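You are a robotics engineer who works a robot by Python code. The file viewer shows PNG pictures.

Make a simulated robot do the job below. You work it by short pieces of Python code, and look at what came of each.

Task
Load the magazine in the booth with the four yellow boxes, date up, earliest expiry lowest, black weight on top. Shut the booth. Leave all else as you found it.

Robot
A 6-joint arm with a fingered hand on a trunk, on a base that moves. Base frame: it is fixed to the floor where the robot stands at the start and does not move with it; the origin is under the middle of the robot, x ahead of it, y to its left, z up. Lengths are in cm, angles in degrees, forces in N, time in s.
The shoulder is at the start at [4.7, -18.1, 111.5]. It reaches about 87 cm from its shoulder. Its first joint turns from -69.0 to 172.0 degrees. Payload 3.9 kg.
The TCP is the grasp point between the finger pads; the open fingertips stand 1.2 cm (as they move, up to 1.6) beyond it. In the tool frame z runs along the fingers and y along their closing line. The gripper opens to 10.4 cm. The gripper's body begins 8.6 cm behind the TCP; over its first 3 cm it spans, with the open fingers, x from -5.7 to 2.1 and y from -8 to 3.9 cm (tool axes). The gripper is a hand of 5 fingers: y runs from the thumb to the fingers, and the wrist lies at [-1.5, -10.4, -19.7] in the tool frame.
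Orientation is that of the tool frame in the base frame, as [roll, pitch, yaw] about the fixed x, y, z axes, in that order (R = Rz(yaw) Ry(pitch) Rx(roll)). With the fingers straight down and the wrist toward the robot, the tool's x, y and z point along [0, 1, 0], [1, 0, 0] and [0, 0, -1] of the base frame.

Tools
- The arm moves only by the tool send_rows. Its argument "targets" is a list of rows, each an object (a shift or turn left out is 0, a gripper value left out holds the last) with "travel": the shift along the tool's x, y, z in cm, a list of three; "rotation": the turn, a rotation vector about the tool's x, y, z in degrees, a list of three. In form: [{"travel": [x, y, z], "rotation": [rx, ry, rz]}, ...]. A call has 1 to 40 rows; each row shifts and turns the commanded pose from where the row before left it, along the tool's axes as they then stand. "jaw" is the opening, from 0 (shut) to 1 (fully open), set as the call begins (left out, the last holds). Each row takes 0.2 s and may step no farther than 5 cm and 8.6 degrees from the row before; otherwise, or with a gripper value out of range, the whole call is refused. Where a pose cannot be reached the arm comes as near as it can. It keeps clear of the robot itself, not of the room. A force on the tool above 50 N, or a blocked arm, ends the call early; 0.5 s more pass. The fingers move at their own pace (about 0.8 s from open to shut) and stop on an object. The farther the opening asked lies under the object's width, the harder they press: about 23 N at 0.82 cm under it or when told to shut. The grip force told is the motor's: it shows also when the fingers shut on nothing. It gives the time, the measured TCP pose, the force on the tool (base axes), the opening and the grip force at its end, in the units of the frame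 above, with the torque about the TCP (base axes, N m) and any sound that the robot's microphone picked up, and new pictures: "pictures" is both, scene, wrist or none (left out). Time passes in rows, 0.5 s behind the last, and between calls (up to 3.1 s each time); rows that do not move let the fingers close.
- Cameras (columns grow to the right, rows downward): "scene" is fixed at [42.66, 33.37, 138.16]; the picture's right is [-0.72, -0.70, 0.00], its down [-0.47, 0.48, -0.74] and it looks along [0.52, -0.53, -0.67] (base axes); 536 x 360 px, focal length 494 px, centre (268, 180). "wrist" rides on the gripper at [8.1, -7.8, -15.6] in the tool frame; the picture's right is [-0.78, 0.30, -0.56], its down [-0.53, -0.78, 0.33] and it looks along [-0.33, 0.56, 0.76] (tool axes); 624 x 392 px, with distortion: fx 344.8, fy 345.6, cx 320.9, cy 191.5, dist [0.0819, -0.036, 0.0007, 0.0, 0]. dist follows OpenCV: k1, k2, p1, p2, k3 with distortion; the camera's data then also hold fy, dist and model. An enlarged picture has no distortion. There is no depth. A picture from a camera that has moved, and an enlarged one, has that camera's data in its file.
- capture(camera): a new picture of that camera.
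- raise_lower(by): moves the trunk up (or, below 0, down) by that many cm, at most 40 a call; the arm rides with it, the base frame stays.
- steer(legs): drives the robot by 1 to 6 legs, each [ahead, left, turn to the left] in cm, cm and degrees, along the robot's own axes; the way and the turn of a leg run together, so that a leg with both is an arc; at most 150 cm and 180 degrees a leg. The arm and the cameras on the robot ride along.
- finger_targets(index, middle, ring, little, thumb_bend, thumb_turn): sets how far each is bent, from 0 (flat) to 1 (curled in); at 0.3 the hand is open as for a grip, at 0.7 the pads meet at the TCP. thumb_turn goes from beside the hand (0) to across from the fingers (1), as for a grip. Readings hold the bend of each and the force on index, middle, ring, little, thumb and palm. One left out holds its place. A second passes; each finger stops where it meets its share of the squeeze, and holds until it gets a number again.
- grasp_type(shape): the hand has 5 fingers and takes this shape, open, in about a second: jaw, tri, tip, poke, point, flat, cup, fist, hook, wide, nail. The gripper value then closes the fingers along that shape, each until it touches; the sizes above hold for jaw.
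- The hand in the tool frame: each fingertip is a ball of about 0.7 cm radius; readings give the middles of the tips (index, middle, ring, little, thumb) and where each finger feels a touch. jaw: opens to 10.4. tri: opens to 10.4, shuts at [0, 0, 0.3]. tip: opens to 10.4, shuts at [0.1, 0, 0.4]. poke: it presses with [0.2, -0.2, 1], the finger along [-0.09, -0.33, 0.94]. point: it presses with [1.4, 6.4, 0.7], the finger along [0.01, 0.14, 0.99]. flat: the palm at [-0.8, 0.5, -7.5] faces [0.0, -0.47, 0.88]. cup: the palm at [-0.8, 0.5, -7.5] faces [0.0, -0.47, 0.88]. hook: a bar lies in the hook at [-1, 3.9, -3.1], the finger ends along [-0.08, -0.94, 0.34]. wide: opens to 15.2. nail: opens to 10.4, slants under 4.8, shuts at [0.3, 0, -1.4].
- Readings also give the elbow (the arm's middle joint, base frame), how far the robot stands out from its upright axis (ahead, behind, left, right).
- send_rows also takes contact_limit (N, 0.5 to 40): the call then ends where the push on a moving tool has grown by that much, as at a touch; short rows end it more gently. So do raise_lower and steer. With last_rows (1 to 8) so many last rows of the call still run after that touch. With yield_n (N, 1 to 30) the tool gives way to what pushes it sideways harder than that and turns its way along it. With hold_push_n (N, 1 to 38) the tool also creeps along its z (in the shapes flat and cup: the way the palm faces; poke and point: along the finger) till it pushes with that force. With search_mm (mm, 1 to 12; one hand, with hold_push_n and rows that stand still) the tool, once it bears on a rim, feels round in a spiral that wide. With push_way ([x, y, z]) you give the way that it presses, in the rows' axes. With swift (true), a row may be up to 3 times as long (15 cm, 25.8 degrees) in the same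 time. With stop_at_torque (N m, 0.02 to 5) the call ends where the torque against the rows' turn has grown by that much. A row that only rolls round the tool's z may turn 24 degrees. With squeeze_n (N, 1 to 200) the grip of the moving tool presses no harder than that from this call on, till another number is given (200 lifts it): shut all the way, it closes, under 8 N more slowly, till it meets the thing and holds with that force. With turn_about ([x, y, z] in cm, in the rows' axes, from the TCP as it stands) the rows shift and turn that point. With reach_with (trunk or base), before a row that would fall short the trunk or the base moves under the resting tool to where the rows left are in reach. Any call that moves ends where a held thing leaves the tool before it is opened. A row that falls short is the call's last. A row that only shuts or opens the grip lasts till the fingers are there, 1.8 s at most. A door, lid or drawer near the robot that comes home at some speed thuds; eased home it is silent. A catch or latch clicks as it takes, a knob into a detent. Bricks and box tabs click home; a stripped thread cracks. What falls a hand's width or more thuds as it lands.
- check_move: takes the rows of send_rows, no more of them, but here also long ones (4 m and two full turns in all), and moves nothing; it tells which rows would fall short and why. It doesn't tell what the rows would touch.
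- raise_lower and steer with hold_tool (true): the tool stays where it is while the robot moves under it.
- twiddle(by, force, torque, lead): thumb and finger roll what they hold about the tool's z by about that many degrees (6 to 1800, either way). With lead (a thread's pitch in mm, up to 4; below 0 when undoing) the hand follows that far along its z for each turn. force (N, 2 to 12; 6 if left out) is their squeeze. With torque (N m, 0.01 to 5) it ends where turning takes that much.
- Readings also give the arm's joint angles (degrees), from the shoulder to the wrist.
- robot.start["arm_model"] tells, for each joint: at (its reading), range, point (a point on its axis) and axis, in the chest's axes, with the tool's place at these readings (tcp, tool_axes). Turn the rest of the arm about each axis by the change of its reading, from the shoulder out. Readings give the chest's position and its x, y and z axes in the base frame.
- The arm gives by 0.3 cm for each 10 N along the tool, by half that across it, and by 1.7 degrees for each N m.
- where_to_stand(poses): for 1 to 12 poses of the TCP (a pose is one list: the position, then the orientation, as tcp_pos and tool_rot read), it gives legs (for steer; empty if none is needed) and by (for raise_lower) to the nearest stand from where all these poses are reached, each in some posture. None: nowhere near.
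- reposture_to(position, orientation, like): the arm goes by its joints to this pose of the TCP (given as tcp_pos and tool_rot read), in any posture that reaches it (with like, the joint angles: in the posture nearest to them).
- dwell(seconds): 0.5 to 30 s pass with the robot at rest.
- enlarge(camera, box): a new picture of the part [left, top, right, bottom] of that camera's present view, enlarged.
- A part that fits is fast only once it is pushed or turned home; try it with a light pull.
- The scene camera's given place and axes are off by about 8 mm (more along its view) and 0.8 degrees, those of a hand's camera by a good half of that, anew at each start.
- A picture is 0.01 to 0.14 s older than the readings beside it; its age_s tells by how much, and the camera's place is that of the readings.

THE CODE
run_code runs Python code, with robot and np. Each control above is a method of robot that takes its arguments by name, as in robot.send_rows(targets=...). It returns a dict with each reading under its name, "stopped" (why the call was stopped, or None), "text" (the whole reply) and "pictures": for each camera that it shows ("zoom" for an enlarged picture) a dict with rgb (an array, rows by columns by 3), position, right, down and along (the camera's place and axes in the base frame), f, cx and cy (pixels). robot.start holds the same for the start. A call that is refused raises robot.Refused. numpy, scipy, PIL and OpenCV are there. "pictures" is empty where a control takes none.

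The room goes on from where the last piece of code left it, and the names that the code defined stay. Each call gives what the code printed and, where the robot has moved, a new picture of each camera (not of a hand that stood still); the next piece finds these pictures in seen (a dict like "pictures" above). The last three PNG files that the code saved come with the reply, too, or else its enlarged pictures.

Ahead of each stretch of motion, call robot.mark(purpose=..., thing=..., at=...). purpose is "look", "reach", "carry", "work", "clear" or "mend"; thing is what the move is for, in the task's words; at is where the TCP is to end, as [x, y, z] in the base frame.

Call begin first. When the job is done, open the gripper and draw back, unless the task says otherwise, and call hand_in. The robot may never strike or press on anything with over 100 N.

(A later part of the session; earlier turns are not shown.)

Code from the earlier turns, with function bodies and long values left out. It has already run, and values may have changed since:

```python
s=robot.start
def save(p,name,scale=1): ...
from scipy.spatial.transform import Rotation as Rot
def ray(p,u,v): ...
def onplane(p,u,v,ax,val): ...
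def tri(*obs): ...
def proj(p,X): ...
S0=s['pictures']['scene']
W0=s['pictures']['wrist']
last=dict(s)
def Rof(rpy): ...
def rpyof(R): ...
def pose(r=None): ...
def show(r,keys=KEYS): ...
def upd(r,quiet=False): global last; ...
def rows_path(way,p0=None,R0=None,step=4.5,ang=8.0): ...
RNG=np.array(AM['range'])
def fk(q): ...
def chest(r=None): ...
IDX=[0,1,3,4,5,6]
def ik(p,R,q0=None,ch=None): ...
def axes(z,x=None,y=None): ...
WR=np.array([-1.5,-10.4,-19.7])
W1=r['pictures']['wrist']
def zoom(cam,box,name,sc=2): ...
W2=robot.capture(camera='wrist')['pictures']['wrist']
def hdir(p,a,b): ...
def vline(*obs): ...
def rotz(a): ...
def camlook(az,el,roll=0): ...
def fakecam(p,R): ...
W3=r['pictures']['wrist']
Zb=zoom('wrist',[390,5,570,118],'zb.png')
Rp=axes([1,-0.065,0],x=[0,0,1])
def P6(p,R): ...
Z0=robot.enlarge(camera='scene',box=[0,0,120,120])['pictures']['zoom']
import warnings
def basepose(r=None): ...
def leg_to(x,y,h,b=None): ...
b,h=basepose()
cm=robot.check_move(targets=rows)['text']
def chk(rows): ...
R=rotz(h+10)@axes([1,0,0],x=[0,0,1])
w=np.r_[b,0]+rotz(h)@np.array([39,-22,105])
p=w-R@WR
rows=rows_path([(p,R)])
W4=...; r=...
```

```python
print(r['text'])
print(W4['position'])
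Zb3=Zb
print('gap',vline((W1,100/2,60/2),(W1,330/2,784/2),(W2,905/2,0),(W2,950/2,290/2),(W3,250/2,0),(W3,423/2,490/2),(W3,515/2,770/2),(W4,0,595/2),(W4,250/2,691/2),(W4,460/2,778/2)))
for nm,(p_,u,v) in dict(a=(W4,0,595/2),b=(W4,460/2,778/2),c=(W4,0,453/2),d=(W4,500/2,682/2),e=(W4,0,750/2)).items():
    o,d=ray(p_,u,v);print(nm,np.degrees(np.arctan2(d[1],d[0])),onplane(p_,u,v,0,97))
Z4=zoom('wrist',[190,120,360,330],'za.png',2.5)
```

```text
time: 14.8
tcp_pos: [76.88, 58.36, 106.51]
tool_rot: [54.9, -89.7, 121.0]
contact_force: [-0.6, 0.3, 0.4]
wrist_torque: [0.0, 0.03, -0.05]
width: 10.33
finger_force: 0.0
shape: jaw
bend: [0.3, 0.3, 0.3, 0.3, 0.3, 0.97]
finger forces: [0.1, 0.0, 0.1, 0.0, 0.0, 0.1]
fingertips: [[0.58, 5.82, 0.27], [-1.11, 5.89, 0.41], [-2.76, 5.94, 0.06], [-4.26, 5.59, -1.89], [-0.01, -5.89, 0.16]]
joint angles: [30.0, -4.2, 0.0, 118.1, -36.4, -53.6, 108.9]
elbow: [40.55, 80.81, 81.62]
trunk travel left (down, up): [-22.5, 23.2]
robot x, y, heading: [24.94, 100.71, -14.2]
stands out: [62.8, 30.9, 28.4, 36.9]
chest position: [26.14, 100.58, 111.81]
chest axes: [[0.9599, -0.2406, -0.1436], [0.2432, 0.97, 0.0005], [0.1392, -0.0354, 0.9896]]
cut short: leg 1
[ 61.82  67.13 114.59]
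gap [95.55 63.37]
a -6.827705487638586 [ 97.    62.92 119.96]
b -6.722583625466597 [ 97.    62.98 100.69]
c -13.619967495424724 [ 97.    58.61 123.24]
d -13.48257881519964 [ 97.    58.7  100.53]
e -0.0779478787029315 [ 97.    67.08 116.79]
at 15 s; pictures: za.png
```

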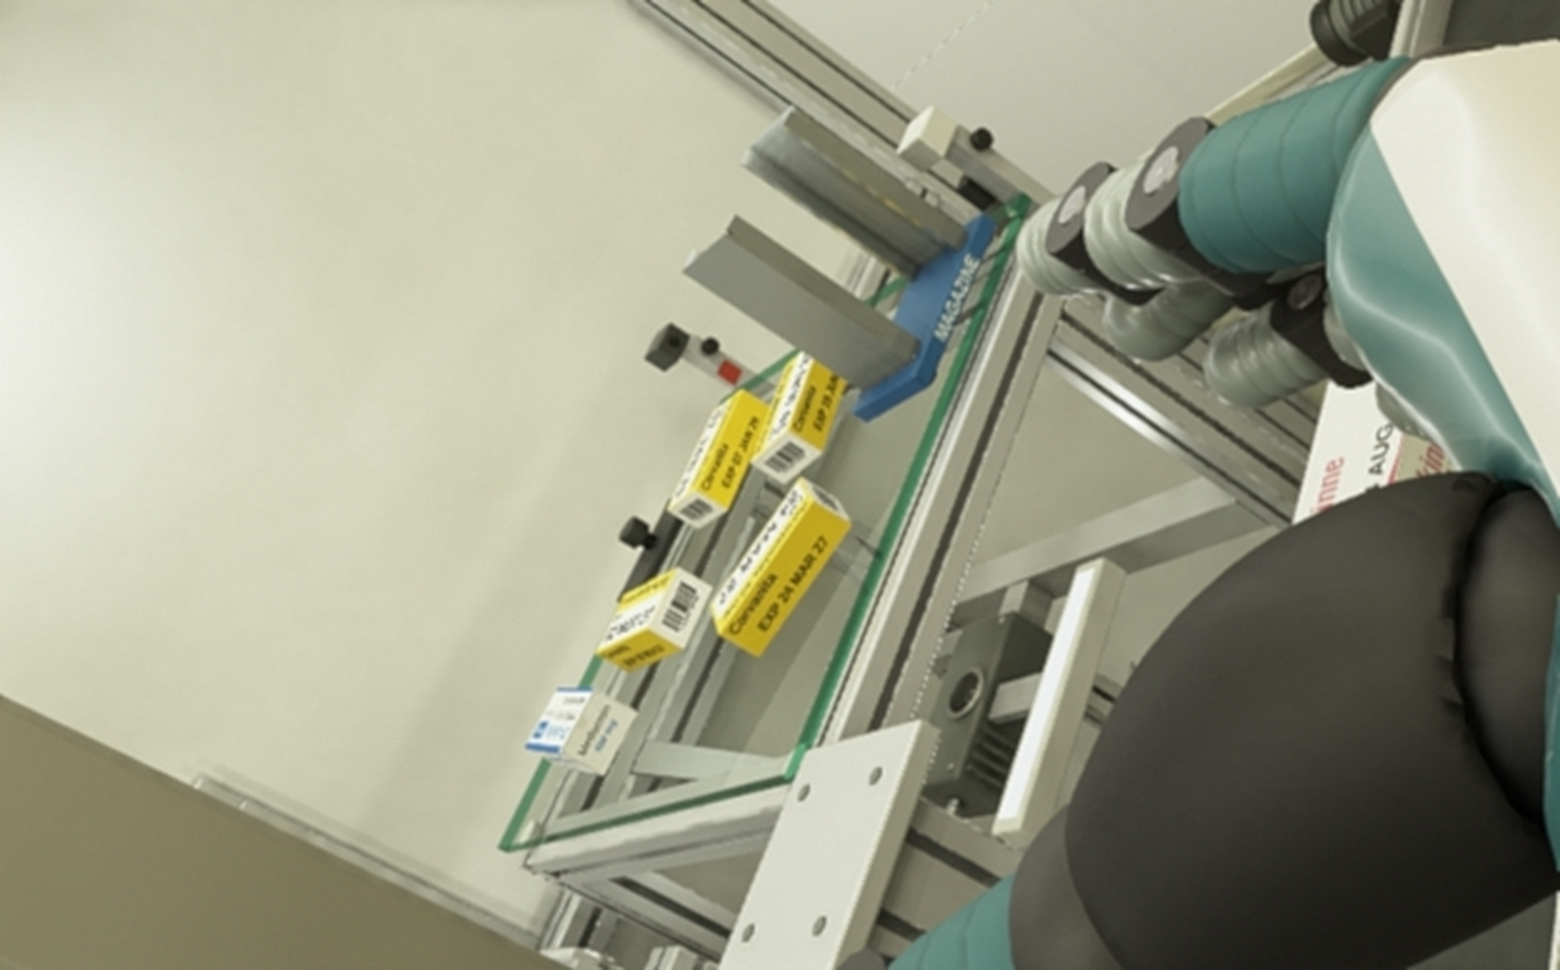

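```python
F={'mag FL top':((617,580),(925,372)),'mar TL':((162,438),(722,632)),'mar BL':((156,514),(756,656)),'mar TR':((362,497),(808,492)),'mar BR':((355,572),(850,520)),
'knob':((592,240),(630,528)),'nov front TL':((285,343),(651,631)),'nov front BR':((396,413),(712,594)),'glass FR':((1155,662),(1024,196)),'glass BL':((70,287),(499,848)),
'mag L top front':((765,138),(735,217)),'mag L top back':((748,88),(684,271)),'mag R top front':((1098,120),(787,108)),'jun BL':((608,491),(812,456)),'jun TL':((618,418),(786,430)),'jan TL':((606,317),(698,489))}
for k_,(a,b_) in F.items():
    print(k_,tri((Zb3,a[0]/2,a[1]/2),(Z4,b_[0]/2.5,b_[1]/2.5)))
print('plate',tri((W3,748/2,194/2),(W4,612/2,550/2)))
print('midrail R top',tri((S0,865/2.5,425/2.5),(W4,1005/2,82/2)))
print('low hinge',tri((S0,860/2.5,685/2.5),(W0,603/2,524/2),(W4,1165/2,235/2)))
print('midrail at stile',onplane(W3,457/2,487/2,0,95.3),onplane(W3,464/2,513/2,0,95.3),'bottom',onplane(W3,520/2,780/2,0,95.5))
```

```text
mag FL top (array([135.1 ,  10.53,  84.5 ]), [0.1, 0.1])
mar TL (array([146.96,  26.01,  85.81]), [0.09, 0.09])
mar BL (array([147.46,  26.01,  82.88]), [0.27, 0.27])
mar TR (array([140.29,  18.72,  86.11]), [0.44, 0.44])
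mar BR (array([140.7 ,  18.61,  83.03]), [0.25, 0.25])
knob (array([176.8 ,   7.77,  86.16]), [0.15, 0.15])
nov front TL (array([161.65,  21.43,  85.53]), [0.12, 0.12])
nov front BR (array([162.36,  16.43,  82.37]), [0.12, 0.12])
glass FR (array([134.64,  -6.1 ,  82.33]), [0.03, 0.03])
glass BL (array([184.17,  31.96,  82.66]), [0.27, 0.27])
mag L top front (array([135.15,   8.74,  98.6 ]), [0.32, 0.32])
mag L top back (array([143.27,   8.1 ,  98.37]), [0.13, 0.13])
mag R top front (array([134.43,   0.02,  98.96]), [0.27, 0.27])
jun BL (array([152.25,   8.74,  82.59]), [0.42, 0.42])
jun TL (array([150.72,   9.1 ,  85.7 ]), [0.26, 0.26])
jan TL (array([165.27,   8.16,  85.63]), [0.15, 0.15])
plate (array([128.3 ,  33.82,  83.13]), [2.03, 2.03])
midrail R top (array([ 88.46, -39.14,  64.9 ]), [0.6, 0.6])
low hinge (array([ 87.04, -43.29,  23.7 ]), [0.86, 0.81, 0.09])
midrail at stile [95.3  59.25 65.4 ] [95.3  59.35 61.55] bottom [95.5  63.37  2.33]
at 15 s; pictures: none, as the robot has not moved
```

```python
BA=-3.8
U_=rotz(BA)@np.array([1.,0,0]);V_=rotz(BA)@np.array([0,1.,0])
Rp=rotz(BA)@axes([1,0,0],x=[0,0,1])
st=np.array([95.5,63.3,106.5])-2.2*V_
pre=st-3.0*U_
rows=rows_path([(pre,Rp,3.5)])
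print(ik(st+U_,Rp)[:2])
if chk(rows+[{'travel':[0,0,4]}]):
    robot.mark(purpose='reach',thing='booth door',at=[float(x) for x in pre])
    upd(robot.send_rows(targets=rows,jaw=0.05),True)
    robot.mark(purpose='work',thing='booth door',at=[float(x) for x in st-U_*0.5])
    r=upd(robot.send_rows(targets=[{'travel':[0,0,0.2]}]*22,contact_limit=15,pictures='wrist'))
    print(r['text'])
```

```text
(array([ 54.35,  -8.56,   0.  ,  67.31, -61.93, -37.79, 139.  ]), 2.2093908790994357e-13)
  stopped : stopped in row 11: the force on the tool changed by as much as was asked; the commanded pose now lies on the row's line, as far along as the tool got
  time : 19.8
  tcp_pos : [93.55, 60.94, 106.78]
  tool_rot : [46.7, -89.7, 129.7]
  contact_force : [-3.0, -0.4, 0.4]
  wrist_torque : [0.0, -0.03, -0.08]
  width : 0.57
  finger_force : 0.0
  finger forces : [4.4, 0.0, 0.0, 0.0, 0.0, 0.0]
  joint angles : [49.9, -9.6, 0.0, 76.9, -57.7, -39.8, 131.8]
  elbow : [49.8, 81.58, 89.19]
  robot x, y, heading : [24.92, 100.68, -14.1]
  trunk travel left (down, up) : [-22.5, 23.2]
  chest position : [25.93, 100.32, 111.95]
  + touch : [[0.98, 0.99, 1.14], None, None, None, None]
  + joints allow a turn about the tool's z of : [80.0, -50.0]
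  + stopped in row 11 : the force on the tool changed by as much as was asked; the commanded pose now lies on the row's line, as far along as the tool got
time: 19.8
tcp_pos: [93.55, 60.94, 106.78]
tool_rot: [46.7, -89.7, 129.7]
contact_force: [-3.0, -0.4, 0.4]
wrist_torque: [0.0, -0.03, -0.08]
width: 0.57
finger_force: 0.0
shape: jaw
bend: [0.69, 0.68, 0.68, 0.68, 0.67, 1.0]
finger forces: [4.4, 0.0, 0.0, 0.0, 0.0, 0.0]
fingertips: [[0.67, 0.89, 0.39], [-1.13, 1.01, 0.39], [-2.72, 1.01, 0.01], [-4.31, 1.15, -1.24], [0.0, -1.15, 0.32]]
touch: [[0.98, 0.99, 1.14], -, -, -, -]
joint angles: [49.9, -9.6, 0.0, 76.9, -57.7, -39.8, 131.8]
elbow: [49.8, 81.58, 89.19]
joints allow a turn about the tool's z of: [80.0, -50.0]
trunk travel left (down, up): [-22.5, 23.2]
robot x, y, heading: [24.92, 100.68, -14.1]
stands out: [77.5, 30.9, 28.4, 29.5]
chest position: [25.93, 100.32, 111.95]
chest axes: [[0.9602, -0.24, -0.1428], [0.2428, 0.9701, 0.0017], [0.1381, -0.0364, 0.9897]]
stopped in row 11: the force on the tool changed by as much as was asked; the commanded pose now lies on the row's line, as far along as the tool got
at 20 s; pictures: scene, wrist
```

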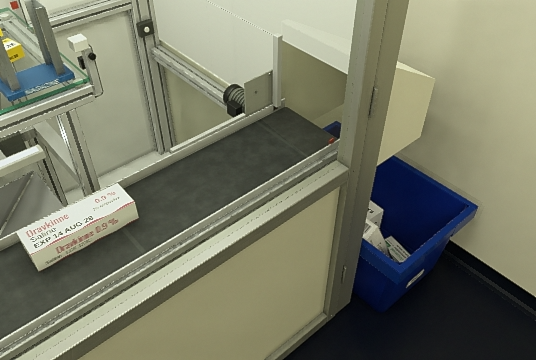

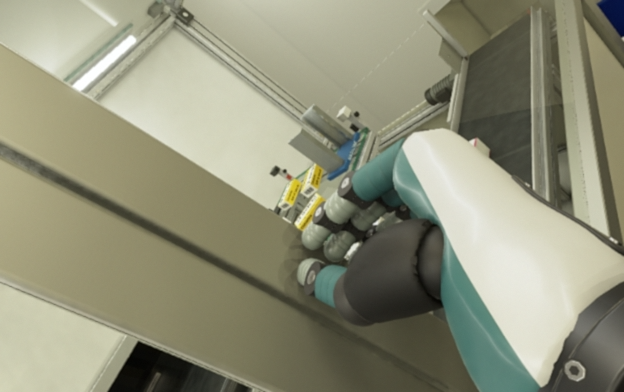

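```python
r=upd(robot.send_rows(targets=[{'travel':[0,0,0]}]*7,hold_push_n=25,pictures='wrist'),True)
print(r['text'])
```

```text
time: 21.7
tcp_pos: [93.71, 60.66, 106.87]
tool_rot: [4.7, -89.6, 170.9]
contact_force: [-24.5, -3.6, -0.8]
mean force: [-19.64, -1.19, -0.46]
wrist_torque: [0.08, -0.12, -0.17]
width: 0.49
finger_force: 2.5
shape: jaw
bend: [0.71, 0.7, 0.68, 0.68, 0.68, 1.0]
finger forces: [21.7, 0.9, 0.0, 0.0, 6.0, 0.1]
fingertips: [[0.61, 0.44, 0.26], [-1.05, 0.72, 0.33], [-2.72, 1.01, 0.01], [-4.31, 1.15, -1.24], [0.03, -0.46, 0.06]]
touch: [[0.94, 0.52, 1.01], [-0.73, 0.43, 1.01], -, -, [0.28, -0.44, 0.72]]
joint angles: [50.9, -9.4, 0.0, 74.6, -59.7, -39.7, 134.2]
elbow: [50.14, 80.99, 89.46]
joints allow a turn about the tool's z of: [80.0, -40.0]
trunk travel left (down, up): [-22.5, 23.2]
robot x, y, heading: [24.9, 100.68, -14.2]
stands out: [77.6, 30.9, 28.4, 29.5]
chest position: [25.7, 100.14, 111.95]
chest axes: [[0.9606, -0.2404, -0.1395], [0.2433, 0.9699, 0.0038], [0.1344, -0.0376, 0.9902]]
at 22 s; pictures: scene, wrist
```

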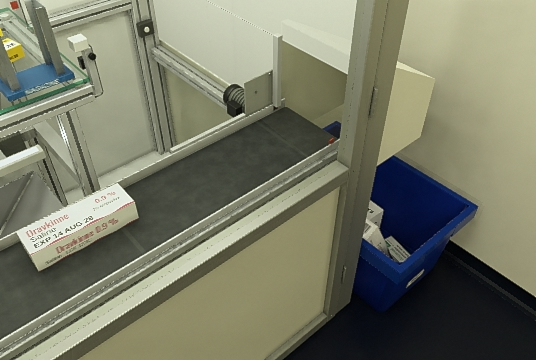

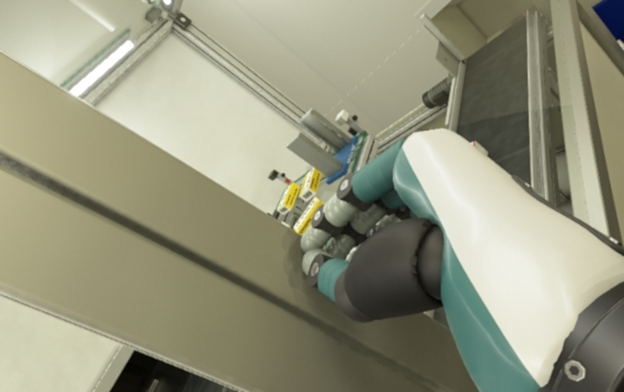

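```python
p0,_=pose()
tgt=st-12*U_;tgt[2]=106.8
robot.mark(purpose='clear',thing='booth door',at=[float(x) for x in tgt])
r=upd(robot.send_rows(targets=rows_path([(p0-1.5*U_,Rp,0.75),(tgt,Rp,3)]),jaw=0.75,pictures='both'))
W5=r['pictures']['wrist'];save(W5,'w1.png',2)
```

```text
stopped : None
  time : 23.3
  tcp_pos : [84.5, 62.08, 106.52]
  tool_rot : [-177.0, -89.7, -6.4]
  contact_force : [0.0, 0.4, 0.0]
  wrist_torque : [0.01, -0.01, 0.0]
  width : 7.52
  finger_force : 0.0
  finger forces : [0.1, 0.1, 0.1, 0.0, 0.0, 0.1]
  joint angles : [37.8, -13.3, 0.0, 102.2, -47.5, -46.3, 113.2]
  elbow : [45.22, 84.98, 85.02]
  robot x, y, heading : [24.91, 100.68, -14.2]
  trunk travel left (down, up) : [-22.5, 23.2]
  chest position : [26.04, 100.27, 111.93]
  + joints allow a turn about the tool's z of : [80.0, -60.0]
at 23 s; pictures: scene, wrist, w1.png
```

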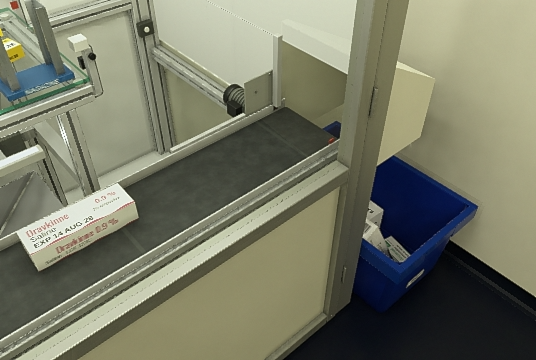

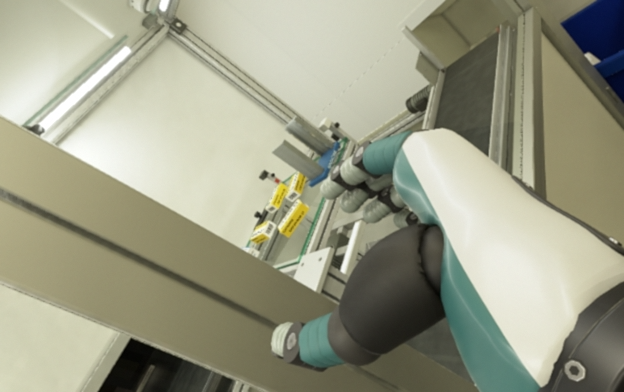

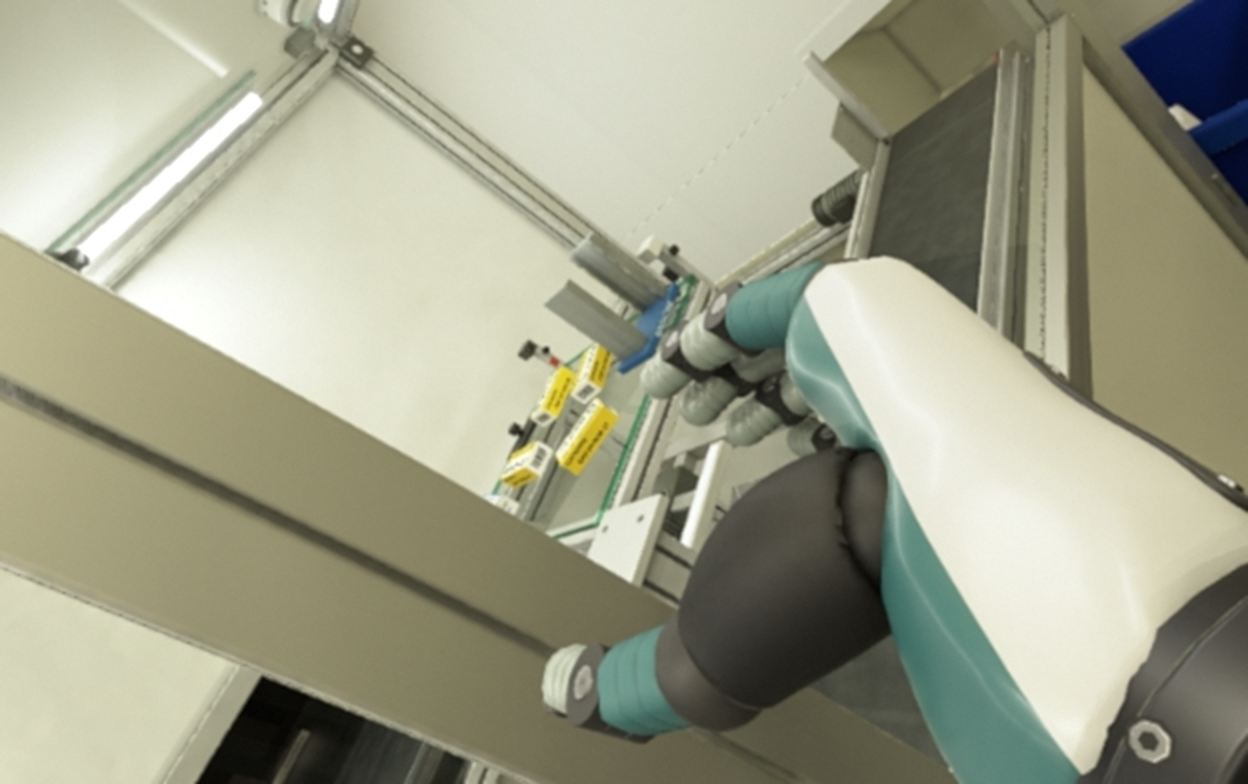

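```python
GAP=np.array([94.8,63.3,0])
def B(u,v,z): return GAP+u*U_+v*V_+np.array([0,0,z])
def toB(p): p=np.array(p)-GAP;return np.array([p@U_,p@V_,p[2]])
RA=axes(U_,y=[0,0,1]);RB=axes(U_,y=[0,0,-1])
for nm,R in(('A',RA),('B',RB)):
    p=B(0.3,-10,63.5)
    print(nm,robot.check_move(targets=rows_path([(p,R)],step=30,ang=60))['text'].split('\n')[0])
    print(robot.where_to_stand(poses=[P6(p,R),P6(p-20*U_,R)])['text'])
Rd=axes([0,0,-1],y=U_)
def pitch(R,a,ax): return Rot.from_rotvec(np.array(ax)*np.radians(a)).as_matrix()@R
for t in(0,30,50):
    print(t,robot.where_to_stand(poses=[P6([177,8,86],pitch(Rd,-t,V_))])['text'])
```

```text
A would fall short: row 1, 2 (row 1: joint 6 at its end (1 is at the shoulder); short by 9.5 cm and 19.0 degrees; the last pose is in reach with the trunk moved by -20.0 cm; with reach_with the robot looks for a place from which the rows are in reach)
legs: [[15.0, 0.0, 0.0]]
by: -20.0
B would fall short: row 2 (row 2: the arm is stretched; short by 2.9 cm and 6.0 degrees; the last pose is in reach with the trunk moved by -10.0 cm; with reach_with the robot looks for a place from which the rows are in reach)
legs: []
by: -20.0
0 legs: None
by: None
30 legs: None
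by: None
50 legs: None
by: None
at 23 s; pictures: scene, wrist
```

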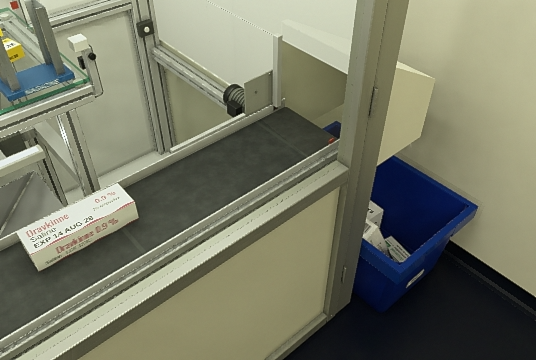

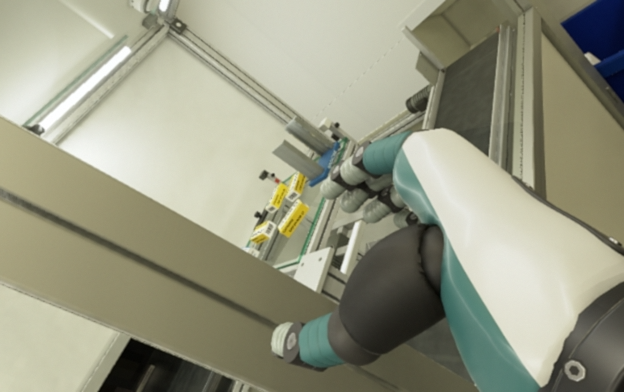

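```python
robot.mark(purpose='reach',thing='booth door',at=[float(x) for x in B(0.3,-10,63.5)])
r=upd(robot.raise_lower(by=-20),True);print(r['text'])
for nm,R in(('A',RA),('B',RB)):
    for u in(0.3,-10,-25):
        p=B(u,-10,63.5);print(nm,u,ik(p,R)[:2])
```

```text
time: 26.3
tcp_pos: [85.52, 62.04, 82.58]
tool_rot: [-168.3, -86.2, -15.1]
contact_force: [0.3, 0.1, -0.7]
wrist_torque: [-0.01, -0.03, 0.0]
width: 7.52
finger_force: 0.0
shape: jaw
bend: [0.4, 0.4, 0.4, 0.41, 0.42, 0.99]
finger forces: [0.0, 0.0, 0.1, 0.0, 0.1, 0.1]
fingertips: [[0.63, 4.55, 0.42], [-1.06, 4.59, 0.35], [-2.88, 4.66, 0.07], [-4.2, 4.56, -1.35], [0.04, -4.71, 0.27]]
joint angles: [51.0, -20.4, 0.0, 119.4, -43.3, -54.2, 96.8]
elbow: [50.59, 87.51, 60.37]
trunk travel left (down, up): [-2.5, 43.2]
robot x, y, heading: [24.91, 100.69, -14.2]
stands out: [70.2, 30.9, 28.4, 30.9]
chest position: [34.47, 98.34, 89.21]
chest axes: [[0.8588, -0.2145, -0.4653], [0.243, 0.97, 0.0013], [0.451, -0.1142, 0.8852]]
the hand was carried 1.0 cm aside
A 0.3 (array([56.31, 10.69,  0.  , 48.58, -8.18, 51.8 , 21.91]), 3.668133744024219e-14)
A -10 (array([34.51, 16.64,  0.  , 78.45,  0.66, 43.06, 20.  ]), 7.779200731089729e-12)
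A -25 (array([  3.97,  31.82,   0.  , 106.02,  27.42,  46.85,   2.37]), 2.408752293108802e-13)
B 0.3 (array([ 56.86,  11.97,   0.  ,  93.49,  20.36, -70.21, 171.61]), 8.167238180616175e-10)
B -10 (array([ 40.79,  21.29,   0.  , 112.91,  25.81, -71.29, 172.  ]), 3.5649288190337236)
B -25 (array([ 20.02,   4.43,   0.  , 142.82,  -2.85, -84.61, 172.  ]), 8.386283211942677)
at 26 s; pictures: scene, wrist
```

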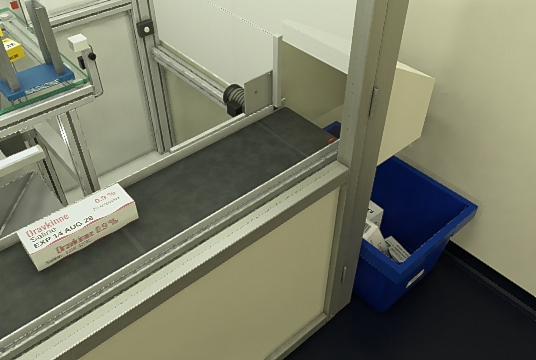

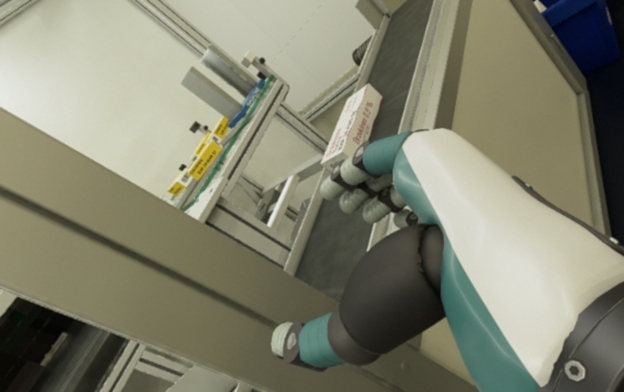

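```python
def fkw(q,ch=None):
    cp,cR=ch or chest();a,b_,pts=fk(q);return cR@a+cp,cR@b_,pts@cR.T+cp
def jpath(qs,n=None,ch=None):
    "joint waypoints -> list of poses, spaced within row limits"
    out=[]
    for qa,qb in zip(qs[:-1],qs[1:]):
        qa=np.array(qa);qb=np.array(qb)
        for m in range(1,80):
            P=[fkw(qa+(qb-qa)*i/m,ch)[:2] for i in range(m+1)]
            if all(np.linalg.norm(P[i+1][0]-P[i][0])<4.3 and np.degrees(Rot.from_matrix(P[i][1].T@P[i+1][1]).magnitude())<7.6 for i in range(m)): break
        out+=P[1:]
    return out
HANDPTS=np.array([[0.6,5.9,1.1],[-2.8,6,0.8],[0,-6,1.0],[-4.3,5.7,-1.2],[2.4,7.4,-5],[-5.8,7.4,-5],[2.4,-6.8,-6],[-5.8,4,-12],[8.1,-7.8,-13.5]])
q0=ik(*pose())[0]
pre=B(-6,-10,63.5)
q1=ik(pre,RA,q0=[45,14,0,65,-3,46,20])[0];print(q0,q1)
way=jpath([q0,q1])
print(len(way),max(toB(p+R@h_)[0] for p,R in way for h_ in HANDPTS))
for p,R in way: print(toB(p),end=' ')
rows=rows_path(way,step=5,ang=8.5);print(len(rows),chk(rows))
rows2=rows_path([(pre,RA)]);print(len(rows2),chk(rows2))
```

```text
[ 50.75 -20.1    0.   118.83 -43.54 -53.91  97.68] [42.41 14.04  0.   68.62 -3.66 45.31 21.73]
18 2.2899838327882565
[-7.48 -1.32 82.12] [-5.95 -0.79 81.48] [-4.59 -0.32 80.67] [-3.41  0.08 79.71] [-2.41  0.38 78.64] [-1.6   0.55 77.46] [-0.98  0.59 76.21] [-0.54  0.48 74.91] [-0.29  0.2  73.58] [-0.22 -0.26 72.25] [-0.32 -0.88 70.94] [-0.61 -1.69 69.65] [-1.07 -2.67 68.42] [-1.7  -3.82 67.25] [-2.51 -5.14 66.16] [-3.5  -6.62 65.17] [-4.66 -8.25 64.27] [ -6.  -10.   63.5] would fall short: row 13, 14, 15, 16, 17, 18 (row 13: the arm can't take that pose from this posture; short by 0.9 cm and 2.0 degrees; another posture of the arm reaches the last pose; with reach_with the robot looks for a place from which the rows are in reach)
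18 False
would fall short: row 3, 4, 5, 6, 7, 8, 9, 10, 11, 12 (row 3: the arm would meet the robot's body; short by 1.8 cm and 8.0 degrees; another posture of the arm reaches the last pose; with reach_with the robot looks for a place from which the rows are in reach)
12 False
at 26 s; pictures: scene, wrist
```

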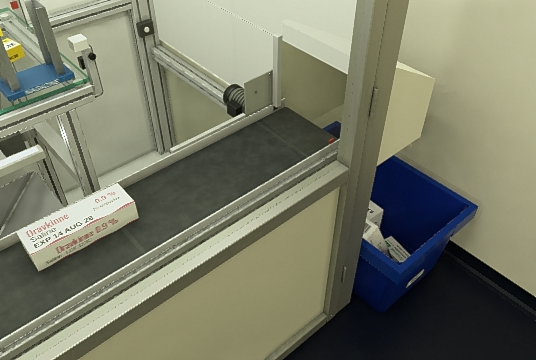

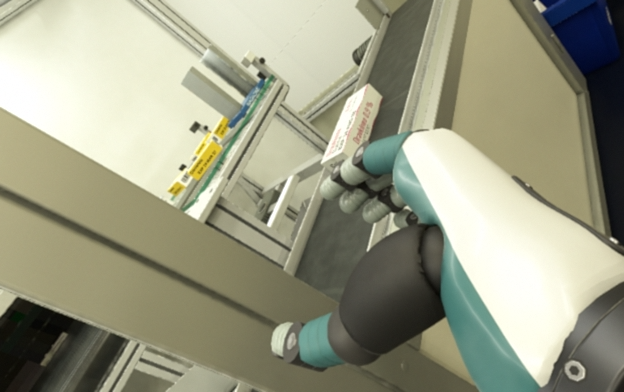

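```python
def chest_for(x,y,h,ref=None):
    ref=ref or last
    b0,h0=basepose(ref);cp,cR=chest(ref);M=rotz(h-h0)
    return np.r_[x,y,0]+M@(cp-np.r_[b0,0]),M@cR
CH20=dict(last);CH0=dict(s)
HINGE=np.array([87.3,-44.0,0]);print(toB(HINGE))
def door(p,R,th):
    M=rotz(th);return HINGE+M@(np.array(p)-HINGE),M@R
for bx,by,bh in[(24.9,100.7,-14),(24.9,100.7,-25),(24.9,100.7,-35)]:
  for yaw in(0,-10,-20):
    R=rotz(yaw)@RB;out=[]
    for th in(0,5,10):
        p,Rr=door(B(0.3,-9,63.5),R,th)
        q,e,_=ik(p,Rr,q0=[50,0,0,100,0,-70,160],ch=chest_for(bx,by,bh));out.append((q.round().astype(int).tolist(),round(e,1)))
    print(bh,yaw,out)
```

```text
[  -0.37 -107.56    0.  ]
-14 0 [([57, 11, 0, 94, 19, -71, 172], 0.0), ([42, 24, 0, 111, 33, -71, 172], 1.6), ([23, 55, 0, 118, 63, -46, 172], 4.2)]
-14 -10 [([57, 7, 0, 93, 9, -69, 172], 3.1), ([44, 13, 0, 111, 14, -74, 172], 3.8), ([32, 14, 0, 126, 10, -79, 172], 6.7)]
-14 -20 [([57, 3, 0, 92, 1, -69, 172], 6.4), ([45, 2, 0, 112, -3, -78, 172], 5.7), ([34, 2, 0, 128, -6, -84, 172], 6.7)]
-25 0 [([64, -8, 0, 84, 10, -70, 161], 0.0), ([52, -1, 0, 105, 20, -80, 160], 0.0), ([40, 16, 0, 121, 37, -81, 165], 0.0)]
-25 -10 [([63, -13, 0, 82, -4, -66, 171], 0.0), ([51, -8, 0, 105, 6, -77, 165], 0.0), ([40, 6, 0, 122, 22, -83, 168], 0.0)]
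-25 -20 [([61, -15, 0, 83, -10, -64, 172], 3.2), ([51, -15, 0, 103, -8, -73, 171], 0.0), ([40, -4, 0, 122, 6, -82, 170], 0.0)]
-35 0 [([69, -21, 0, 71, 4, -65, 156], 0.0), ([57, -17, 0, 95, 11, -80, 149], 0.0), ([49, -7, 0, 112, 25, -90, 149], 0.0)]
-35 -10 [([69, -23, 0, 69, -4, -61, 165], 1.4), ([56, -23, 0, 95, 0, -75, 155], 0.3), ([46, -16, 0, 114, 11, -86, 151], 0.0)]
-35 -20 [([69, -23, 0, 67, -9, -58, 172], 3.8), ([56, -23, 0, 93, -4, -71, 162], 2.7), ([45, -23, 0, 113, -2, -81, 155], 0.3)]
at 26 s; pictures: none, as the robot has not moved
```

```python
robot.mark(purpose='reach',thing='booth door',at=[float(x) for x in B(0.3,-9,63.5)])
r=upd(robot.steer(legs=[[0,0,-13]]),True);print(r['tcp_pos'],r['robot x, y, heading'],r.get('cut short'))
Rg=rotz(-4)@RB
pre=B(-5.5,-9,63.5)
rows=rows_path([(pre,Rg)]);print(len(rows),ik(pre,Rg,q0=[50,0,0,100,0,-70,160])[:2])
if chk(rows+[{'travel':[0,0,6]}]):
    r=upd(robot.send_rows(targets=rows,jaw=0.62,pictures='wrist'))
    W6=r['pictures']['wrist'];save(W6,'w1.png',2);print(r['fingertips'])
```

```text
[75.08, 48.87, 82.35] [25.26, 100.67, -27.5] None
12 (array([ 56.22, -12.7 ,   0.  ,  96.71,   3.84, -74.81, 161.99]), 5.531317820559846e-12)
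would fall short: row 1, 2, 3, 4, 5, 6, 7, 8, 9, 10, 11, 12, 13 (row 1: the arm would meet the robot's body; short by 1.6 cm and 6.0 degrees; another posture of the arm reaches the last pose; with reach_with the robot looks for a place from which the rows are in reach)
at 27 s; pictures: scene, wrist
```

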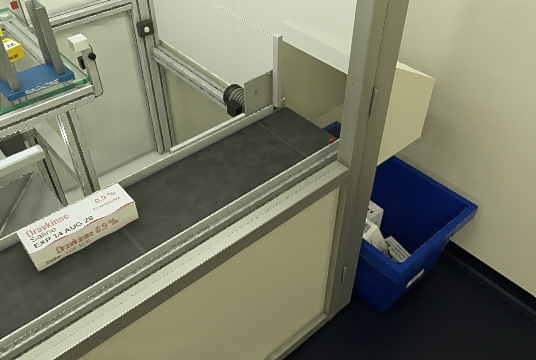

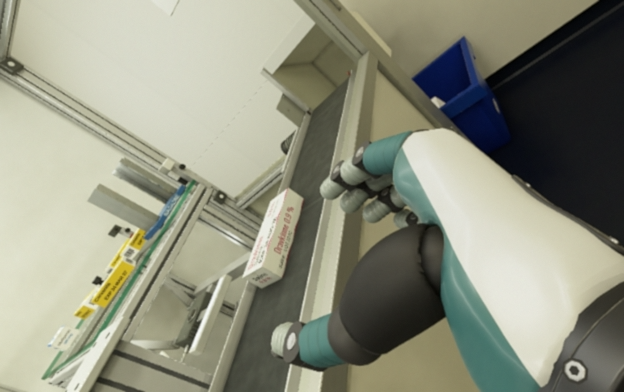

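```python
def jway(p,R,qg=None,via=()):
    "joint-space path from here to (p,R), corrected for model offset at the start"
    p0,R0=pose();q0=ik(p0,R0)[0];q1=ik(p,R,q0=qg if qg is not None else q0)[0]
    return jpath([q0]+list(via)+[q1])
way=jway(pre,Rg,[50,0,0,100,0,-70,160])
print(len(way),max(toB(p+R@h_)[0] for p,R in way for h_ in HANDPTS))
rows=rows_path(way,step=5,ang=8.5)
if chk(rows+[{'travel':[0,0,6]}]):
    r=upd(robot.send_rows(targets=rows,jaw=0.62,pictures='wrist'))
    W6=r['pictures']['wrist'];save(W6,'w1.png',2);print(r['fingertips'])
```

```text
13 -4.449937204610422
  stopped : None
  time : 30.5
  tcp_pos : [88.57, 54.84, 63.44]
  tool_rot : [-90.1, 0.2, -97.5]
  contact_force : [-0.6, 0.8, -0.6]
  wrist_torque : [0.04, -0.02, -0.02]
  width : 6.43
  finger_force : 0.1
  finger forces : [0.0, 0.1, 0.1, 0.0, 0.1, 0.0]
  joint angles : [56.1, -13.1, 0.0, 97.5, 3.6, -75.5, 161.9]
  elbow : [47.58, 77.35, 60.41]
  robot x, y, heading : [25.26, 100.67, -27.5]
  trunk travel left (down, up) : [-2.5, 43.2]
  chest position : [33.79, 96.15, 89.14]
  + joints allow a turn about the tool's z of : [10.0, -20.0]
[[0.56, 3.95, 0.48], [-1.08, 3.94, 0.4], [-2.82, 3.95, -0.06], [-4.19, 4.26, -1.26], [-0.05, -4.02, 0.3]]
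at 31 s; pictures: scene, wrist, w1.png
```

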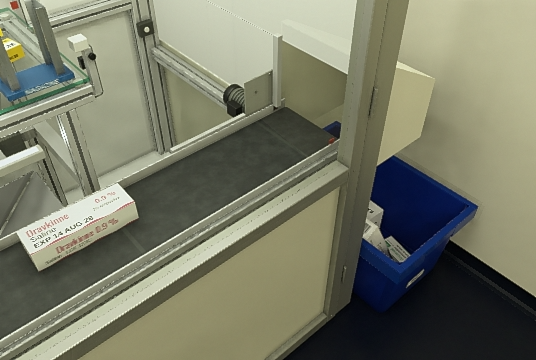

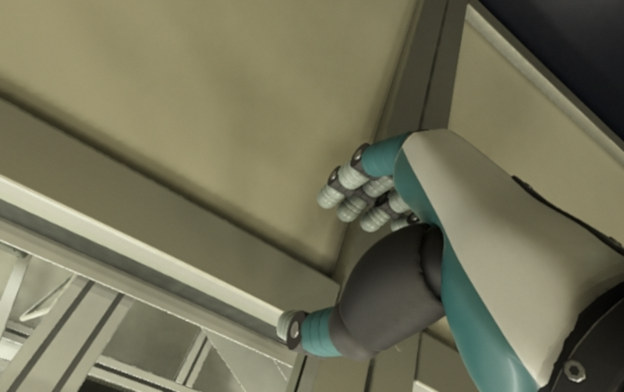

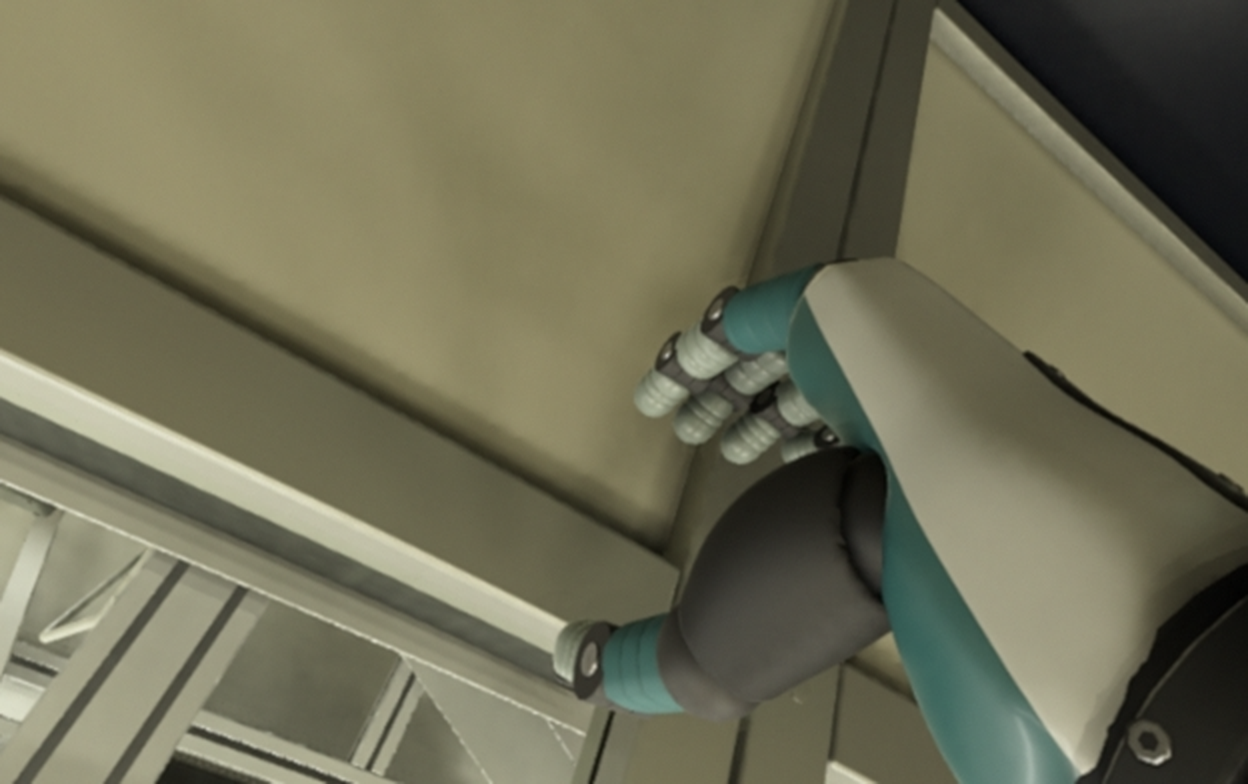

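```python
def onU(p,u,v,uu=0):
    o,d=ray(p,u,v);t=(uu-(o-GAP)@U_)/(d@U_);return toB(o+t*d)
for nm,u,v in[('bot edge',0,193),('bot edge',400,413),('bot corner',678,572),('top edge',0,349),('top edge',560,619),('gap',838,258),('gap',893,0)]:
    print(nm,onU(W6,u/2,v/2))
for uu in(1.5,2): print('glass line',uu,onU(W6,0,398/2,uu),onU(W6,550/2,664/2,uu))
```

```text
bot edge [ -0.   -26.94  61.77]
bot edge [  0.   -15.39  61.96]
bot corner [-0.   -4.14 62.22]
top edge [ -0.   -24.26  65.42]
top edge [ 0.   -7.81 65.53]
gap [ 0.    0.01 41.96]
gap [ 0.   -0.02 13.57]
glass line 1.5 [  1.5  -24.    66.13] [ 1.5  -7.03 66.56]
glass line 2 [  2.   -24.18  66.02] [ 2.   -6.84 66.45]
at 31 s; pictures: none, as the robot has not moved
```

```python
rows=rows_path([(B(-1.2,-9,63.8),Rg,2.2),(B(1.2,-9,63.8),Rg,0.25)])
r=upd(robot.send_rows(targets=rows,contact_limit=3));print(toB(r['tcp_pos']))
```

```text
stopped : stopped in row 13: the force on the tool changed by as much as was asked; the commanded pose now lies on the row's line, as far along as the tool got
  time : 34.8
  tcp_pos : [94.99, 54.35, 64.03]
  tool_rot : [-89.8, -0.2, -97.6]
  contact_force : [-0.5, -0.7, -0.5]
  wrist_torque : [0.01, 0.05, 0.05]
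  width : 6.45
  finger_force : 0.1
  finger forces : [0.0, 0.6, 0.1, 0.0, 0.0, 0.0]
  joint angles : [65.6, -13.8, 0.0, 80.8, 2.4, -67.6, 163.5]
  elbow : [51.68, 75.62, 64.0]
  robot x, y, heading : [25.26, 100.67, -27.5]
  trunk travel left (down, up) : [-2.5, 43.2]
  chest position : [33.81, 96.15, 89.14]
  + touch : [None, [-1.48, 3.91, 1.2], None, None, None]
  + joints allow a turn about the tool's z of : [10.0, -40.0]
  + stopped in row 13 : the force on the tool changed by as much as was asked; the commanded pose now lies on the row's line, as far along as the tool got
[ 0.78 -8.92 64.03]
at 35 s; pictures: scene, wrist
```

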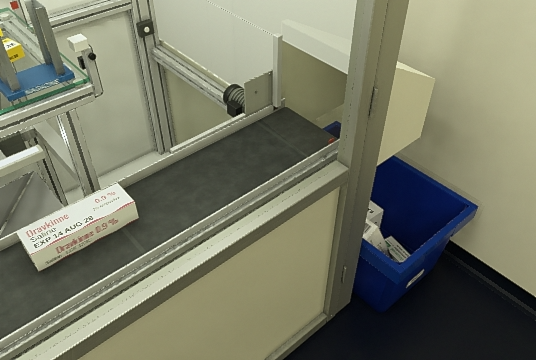

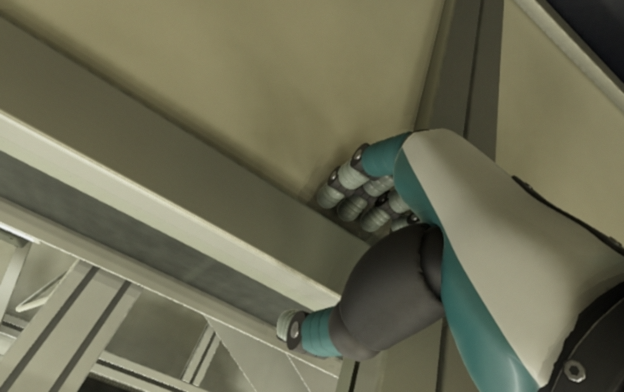

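```python
r=upd(robot.send_rows(targets=[{'travel':[0,0,-0.08]}]+[{'travel':[0,0,0]}]*3,jaw=0.0));print(r['fingertips'])
pg,Rg0=pose()
robot.mark(purpose='work',thing='booth door',at=[float(x) for x in door(pg,Rg0,2)[0]])
way=[door(pg,Rg0,t) for t in np.arange(0.15,2.01,0.15)]
r=upd(robot.send_rows(targets=rows_path(way),contact_limit=30,pictures='both'));print(r['text'])
```

```text
stopped : None
  time : 37.4
  tcp_pos : [94.85, 54.24, 63.82]
  tool_rot : [-89.9, -0.6, -98.0]
  contact_force : [0.7, 1.8, -0.5]
  wrist_torque : [-0.2, 0.05, 0.1]
  width : 3.26
  finger_force : 22.7
  finger forces : [11.3, 6.1, 4.0, 2.9, 20.3, 0.0]
  joint angles : [65.2, -14.0, 0.0, 81.3, 1.6, -67.6, 163.5]
  elbow : [51.6, 75.86, 63.82]
  robot x, y, heading : [25.26, 100.67, -27.5]
  trunk travel left (down, up) : [-2.5, 43.2]
  chest position : [33.84, 96.2, 88.99]
  + mean force : [0.27, 0.88, 0.15]
  + touch : [[0.61, 1.91, 0.41], [-1.07, 1.92, 0.39], [-2.8, 1.86, 0.12], [-4.3, 1.93, -0.81], [0.02, -2.02, 0.39]]
  + joints allow a turn about the tool's z of : [10.0, -40.0]
[[0.58, 2.43, 0.38], [-1.06, 2.43, 0.42], [-2.8, 2.3, 0.06], [-4.3, 2.07, -1.22], [0.01, -2.55, 0.35]]
  stopped : None
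  time : 40.5
  tcp_pos : [91.44, 54.46, 63.86]
  tool_rot : [-90.3, -0.4, -95.6]
  contact_force : [1.2, 4.1, 0.4]
  wrist_torque : [-0.12, 0.17, 0.23]
  width : 3.09
  finger_force : 23.1
  finger forces : [11.9, 6.5, 4.7, 6.0, 20.6, 0.1]
  joint angles : [60.8, -12.3, 0.0, 90.4, 5.5, -73.5, 160.8]
  elbow : [49.6, 75.6, 62.18]
  robot x, y, heading : [25.26, 100.67, -27.5]
  trunk travel left (down, up) : [-2.5, 43.2]
  chest position : [33.82, 96.22, 89.0]
  + touch : [[0.54, 2.08, 0.4], [-1.14, 1.99, 0.39], [-2.77, 2.03, 0.11], [-4.38, 2.04, -0.64], [0.01, -2.05, 0.26]]
  + joints allow a turn about the tool's z of : [10.0, -30.0]
time: 40.5
tcp_pos: [91.44, 54.46, 63.86]
tool_rot: [-90.3, -0.4, -95.6]
contact_force: [1.2, 4.1, 0.4]
wrist_torque: [-0.12, 0.17, 0.23]
width: 3.09
finger_force: 23.1
shape: jaw
bend: [0.57, 0.57, 0.57, 0.63, 0.56, 1.0]
finger forces: [11.9, 6.5, 4.7, 6.0, 20.6, 0.1]
fingertips: [[0.58, 2.43, 0.38], [-1.06, 2.43, 0.42], [-2.8, 2.3, 0.06], [-4.2, 2.02, -1.34], [0.01, -2.55, 0.35]]
touch: [[0.54, 2.08, 0.4], [-1.14, 1.99, 0.39], [-2.77, 2.03, 0.11], [-4.38, 2.04, -0.64], [0.01, -2.05, 0.26]]
joint angles: [60.8, -12.3, 0.0, 90.4, 5.5, -73.5, 160.8]
elbow: [49.6, 75.6, 62.18]
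joints allow a turn about the tool's z of: [10.0, -30.0]
trunk travel left (down, up): [-2.5, 43.2]
robot x, y, heading: [25.26, 100.67, -27.5]
stands out: [82.0, 30.4, 28.4, 28.4]
chest position: [33.82, 96.22, 89.0]
chest axes: [[0.7855, -0.4063, -0.4668], [0.4599, 0.888, 0.001], [0.4141, -0.2155, 0.8844]]
at 41 s; pictures: scene, wrist
```

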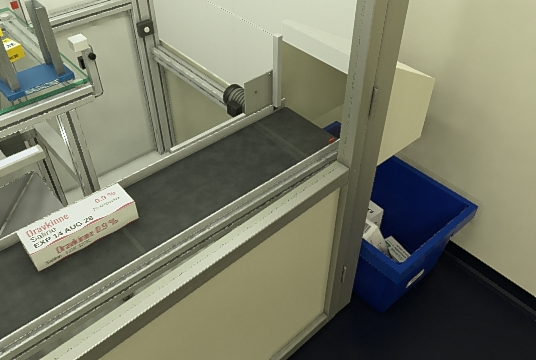

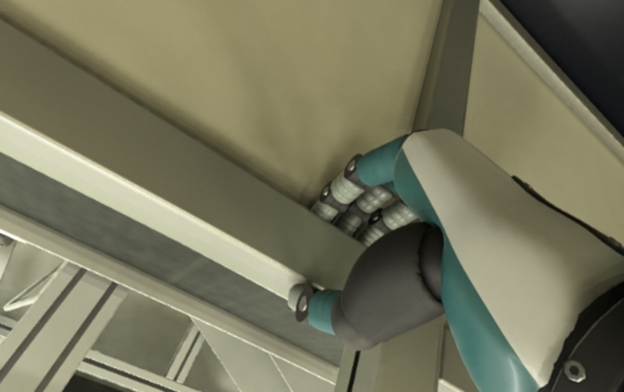

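```python
q=last['joint angles']
for t in range(2,28,2):
    p,R=door(pg,Rg0,t);q,e,pts=ik(p,R,q0=q);print(t,p,q.round(),round(e,1),'elbow',pts[3])
way=[door(pg,Rg0,t) for t in np.arange(3,20,1)]
chk(rows_path(way))
```

```text
2 [91.42 54.44 63.82] [ 60. -12.   0.  90.   5. -73. 161.] 0.0 elbow [49.48 75.67 61.73]
4 [87.98 54.53 63.82] [ 56. -10.   0.  99.   9. -77. 159.] 0.0 elbow [47.16 75.37 60.02]
6 [84.54 54.49 63.82] [ 52.  -6.   0. 107.  14. -81. 159.] 0.0 elbow [44.53 74.52 58.52]
8 [81.1  54.33 63.82] [ 48.  -1.   0. 114.  20. -84. 159.] 0.0 elbow [41.38 73.   57.23]
10 [77.68 54.06 63.82] [ 43.   5.   0. 120.  27. -85. 162.] 0.0 elbow [37.44 70.65 56.36]
12 [74.26 53.66 63.82] [ 38.  15.   0. 125.  36. -83. 165.] 0.0 elbow [32.37 67.33 56.35]
14 [70.86 53.15 63.82] [ 32.  27.   0. 130.  45. -76. 170.] 0.0 elbow [26.   62.99 58.17]
16 [67.48 52.52 63.82] [ 24.  43.   0. 131.  54. -62. 172.] 1.0 elbow [19.44 58.22 62.81]
18 [64.12 51.76 63.82] [ 13.  65.   0. 130.  68. -40. 172.] 2.1 elbow [14.16 52.28 73.24]
20 [60.79 50.9  63.82] [  3.  83.   0. 128.  76. -22. 172.] 3.6 elbow [14.32 49.08 82.45]
22 [57.5  49.91 63.82] [ -2.  86.   0. 127.  75. -15. 172.] 6.3 elbow [14.71 48.68 84.04]
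24 [54.24 48.82 63.82] [ -2. 101.   0. 109. 164. -26.  92.] 7.3 elbow [18.72 47.23 91.4 ]
26 [51.02 47.61 63.82] [ -1.  97.   0.  98. 164. -43.  87.] 8.8 elbow [17.58 47.43 89.59]
would fall short: row 14, 15, 16, 17 (row 14: joint 6 at its end (1 is at the shoulder); short by 1.8 cm and 1.0 degrees; the last pose is in reach with the trunk moved by 5.0 cm; with reach_with the robot looks for a place from which the rows are in reach)
at 41 s; pictures: scene, wrist
```

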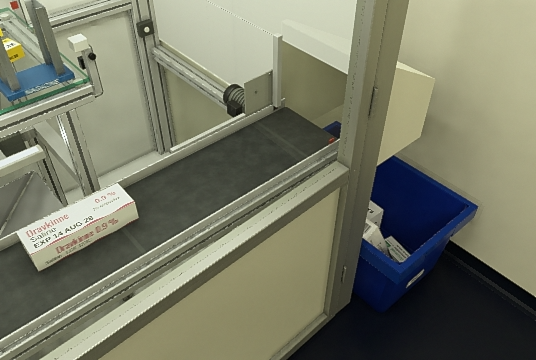

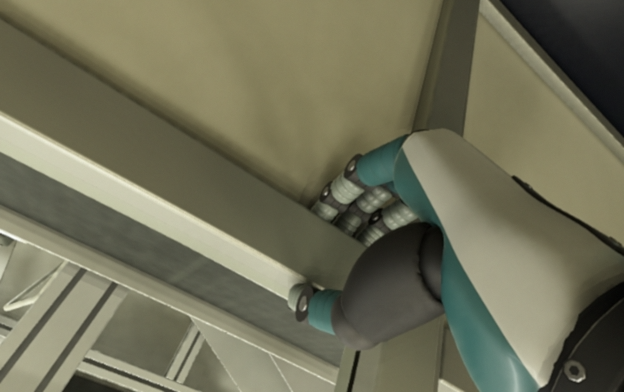

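```python
def stile(th,z=85): return door(B(2,-2.2,z),np.eye(3),th)[0]
def cage(th,phi,z=85,dy=0,dz=2.5):
    R=rotz(BA-90+th+phi)@axes([1,0,0],x=[0,0,1])
    return stile(th,z)+R@np.array([0,dy,dz]),R
def margin(q):
    m=np.minimum(q-RNG[:,0],RNG[:,1]-q)[IDX].min()
    body=q[1]-(-8-0.25*(q[0]-30))
    return min(m,body+5,abs(q[5])-5,q[3]-15)
def sweep(bx,by,bh,ref,z,th0=12,th1=60,ph0=30,ph1=-42,verbose=False):
    ch=chest_for(bx,by,bh,ref);q=np.array([45,-5,0,100,-40,-60,110.]);worst=99
    for t in np.linspace(0,1,7):
        p,R=cage(th0+(th1-th0)*t,ph0+(ph1-ph0)*t,z);q,e,pts=ik(p,R,q,ch)
        worst=min(worst,margin(q)-10*e)
        if verbose: print(round(th0+(th1-th0)*t),p,q.round(),round(e,1),pts[3])
    return worst
res=[]
for bx in(15,25,35,45):
  for by in(90,100,110,120):
    if np.hypot(bx-HINGE[0],by-HINGE[1])<144: continue
    for bh in(-25,-10,5):
        res.append((round(sweep(bx,by,bh,CH20,85,th1=52),1),bx,by,bh))
res.sort(reverse=True);print(res[:10])
sweep(*res[0][1:],CH20,85,th1=52,verbose=True)
```

```text
[(np.float64(-70.9), 15, 120, -25), (np.float64(-116.5), 15, 110, -25), (np.float64(-129.0), 25, 120, -25), (np.float64(-149.4), 15, 120, -10), (np.float64(-157.4), 15, 100, -25), (np.float64(-168.2), 25, 110, -25), (np.float64(-172.1), 35, 120, -25), (np.float64(-182.4), 15, 90, -25), (np.float64(-196.7), 15, 110, -10), (np.float64(-199.7), 25, 120, -10)]
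12 [76.17 58.66 85.  ] [ 80.  -8.   0.  57. -88. -70. 159.] 0.0 [46.67 90.62 70.15]
19 [63.92 56.34 85.  ] [ 67.  -2.   0.  84. -80. -73. 144.] 0.0 [41.18 89.43 64.04]
25 [51.99 52.66 85.  ] [ 58.  12.   0. 102. -68. -81. 138.] 0.0 [33.62 84.11 61.02]
32 [40.55 47.66 85.  ] [ 45.  38.   0. 112. -48. -95. 147.] 0.0 [20.23 75.28 63.47]
39 [29.74 41.41 85.  ] [  28.   68.    0.  109.  -23. -107.  172.] 2.9 [ 9.15 69.18 74.93]
45 [19.72 33.99 85.  ] [ 34.  71.   0.  87. -19. -99. 172.] 7.1 [ 9.9  68.1  77.07]
52 [10.61 25.51 85.  ] [ 41.  74.   0.  58. -16. -76. 172.] 6.5 [10.46 67.24 79.33]
at 41 s; pictures: none, as the robot has not moved
```

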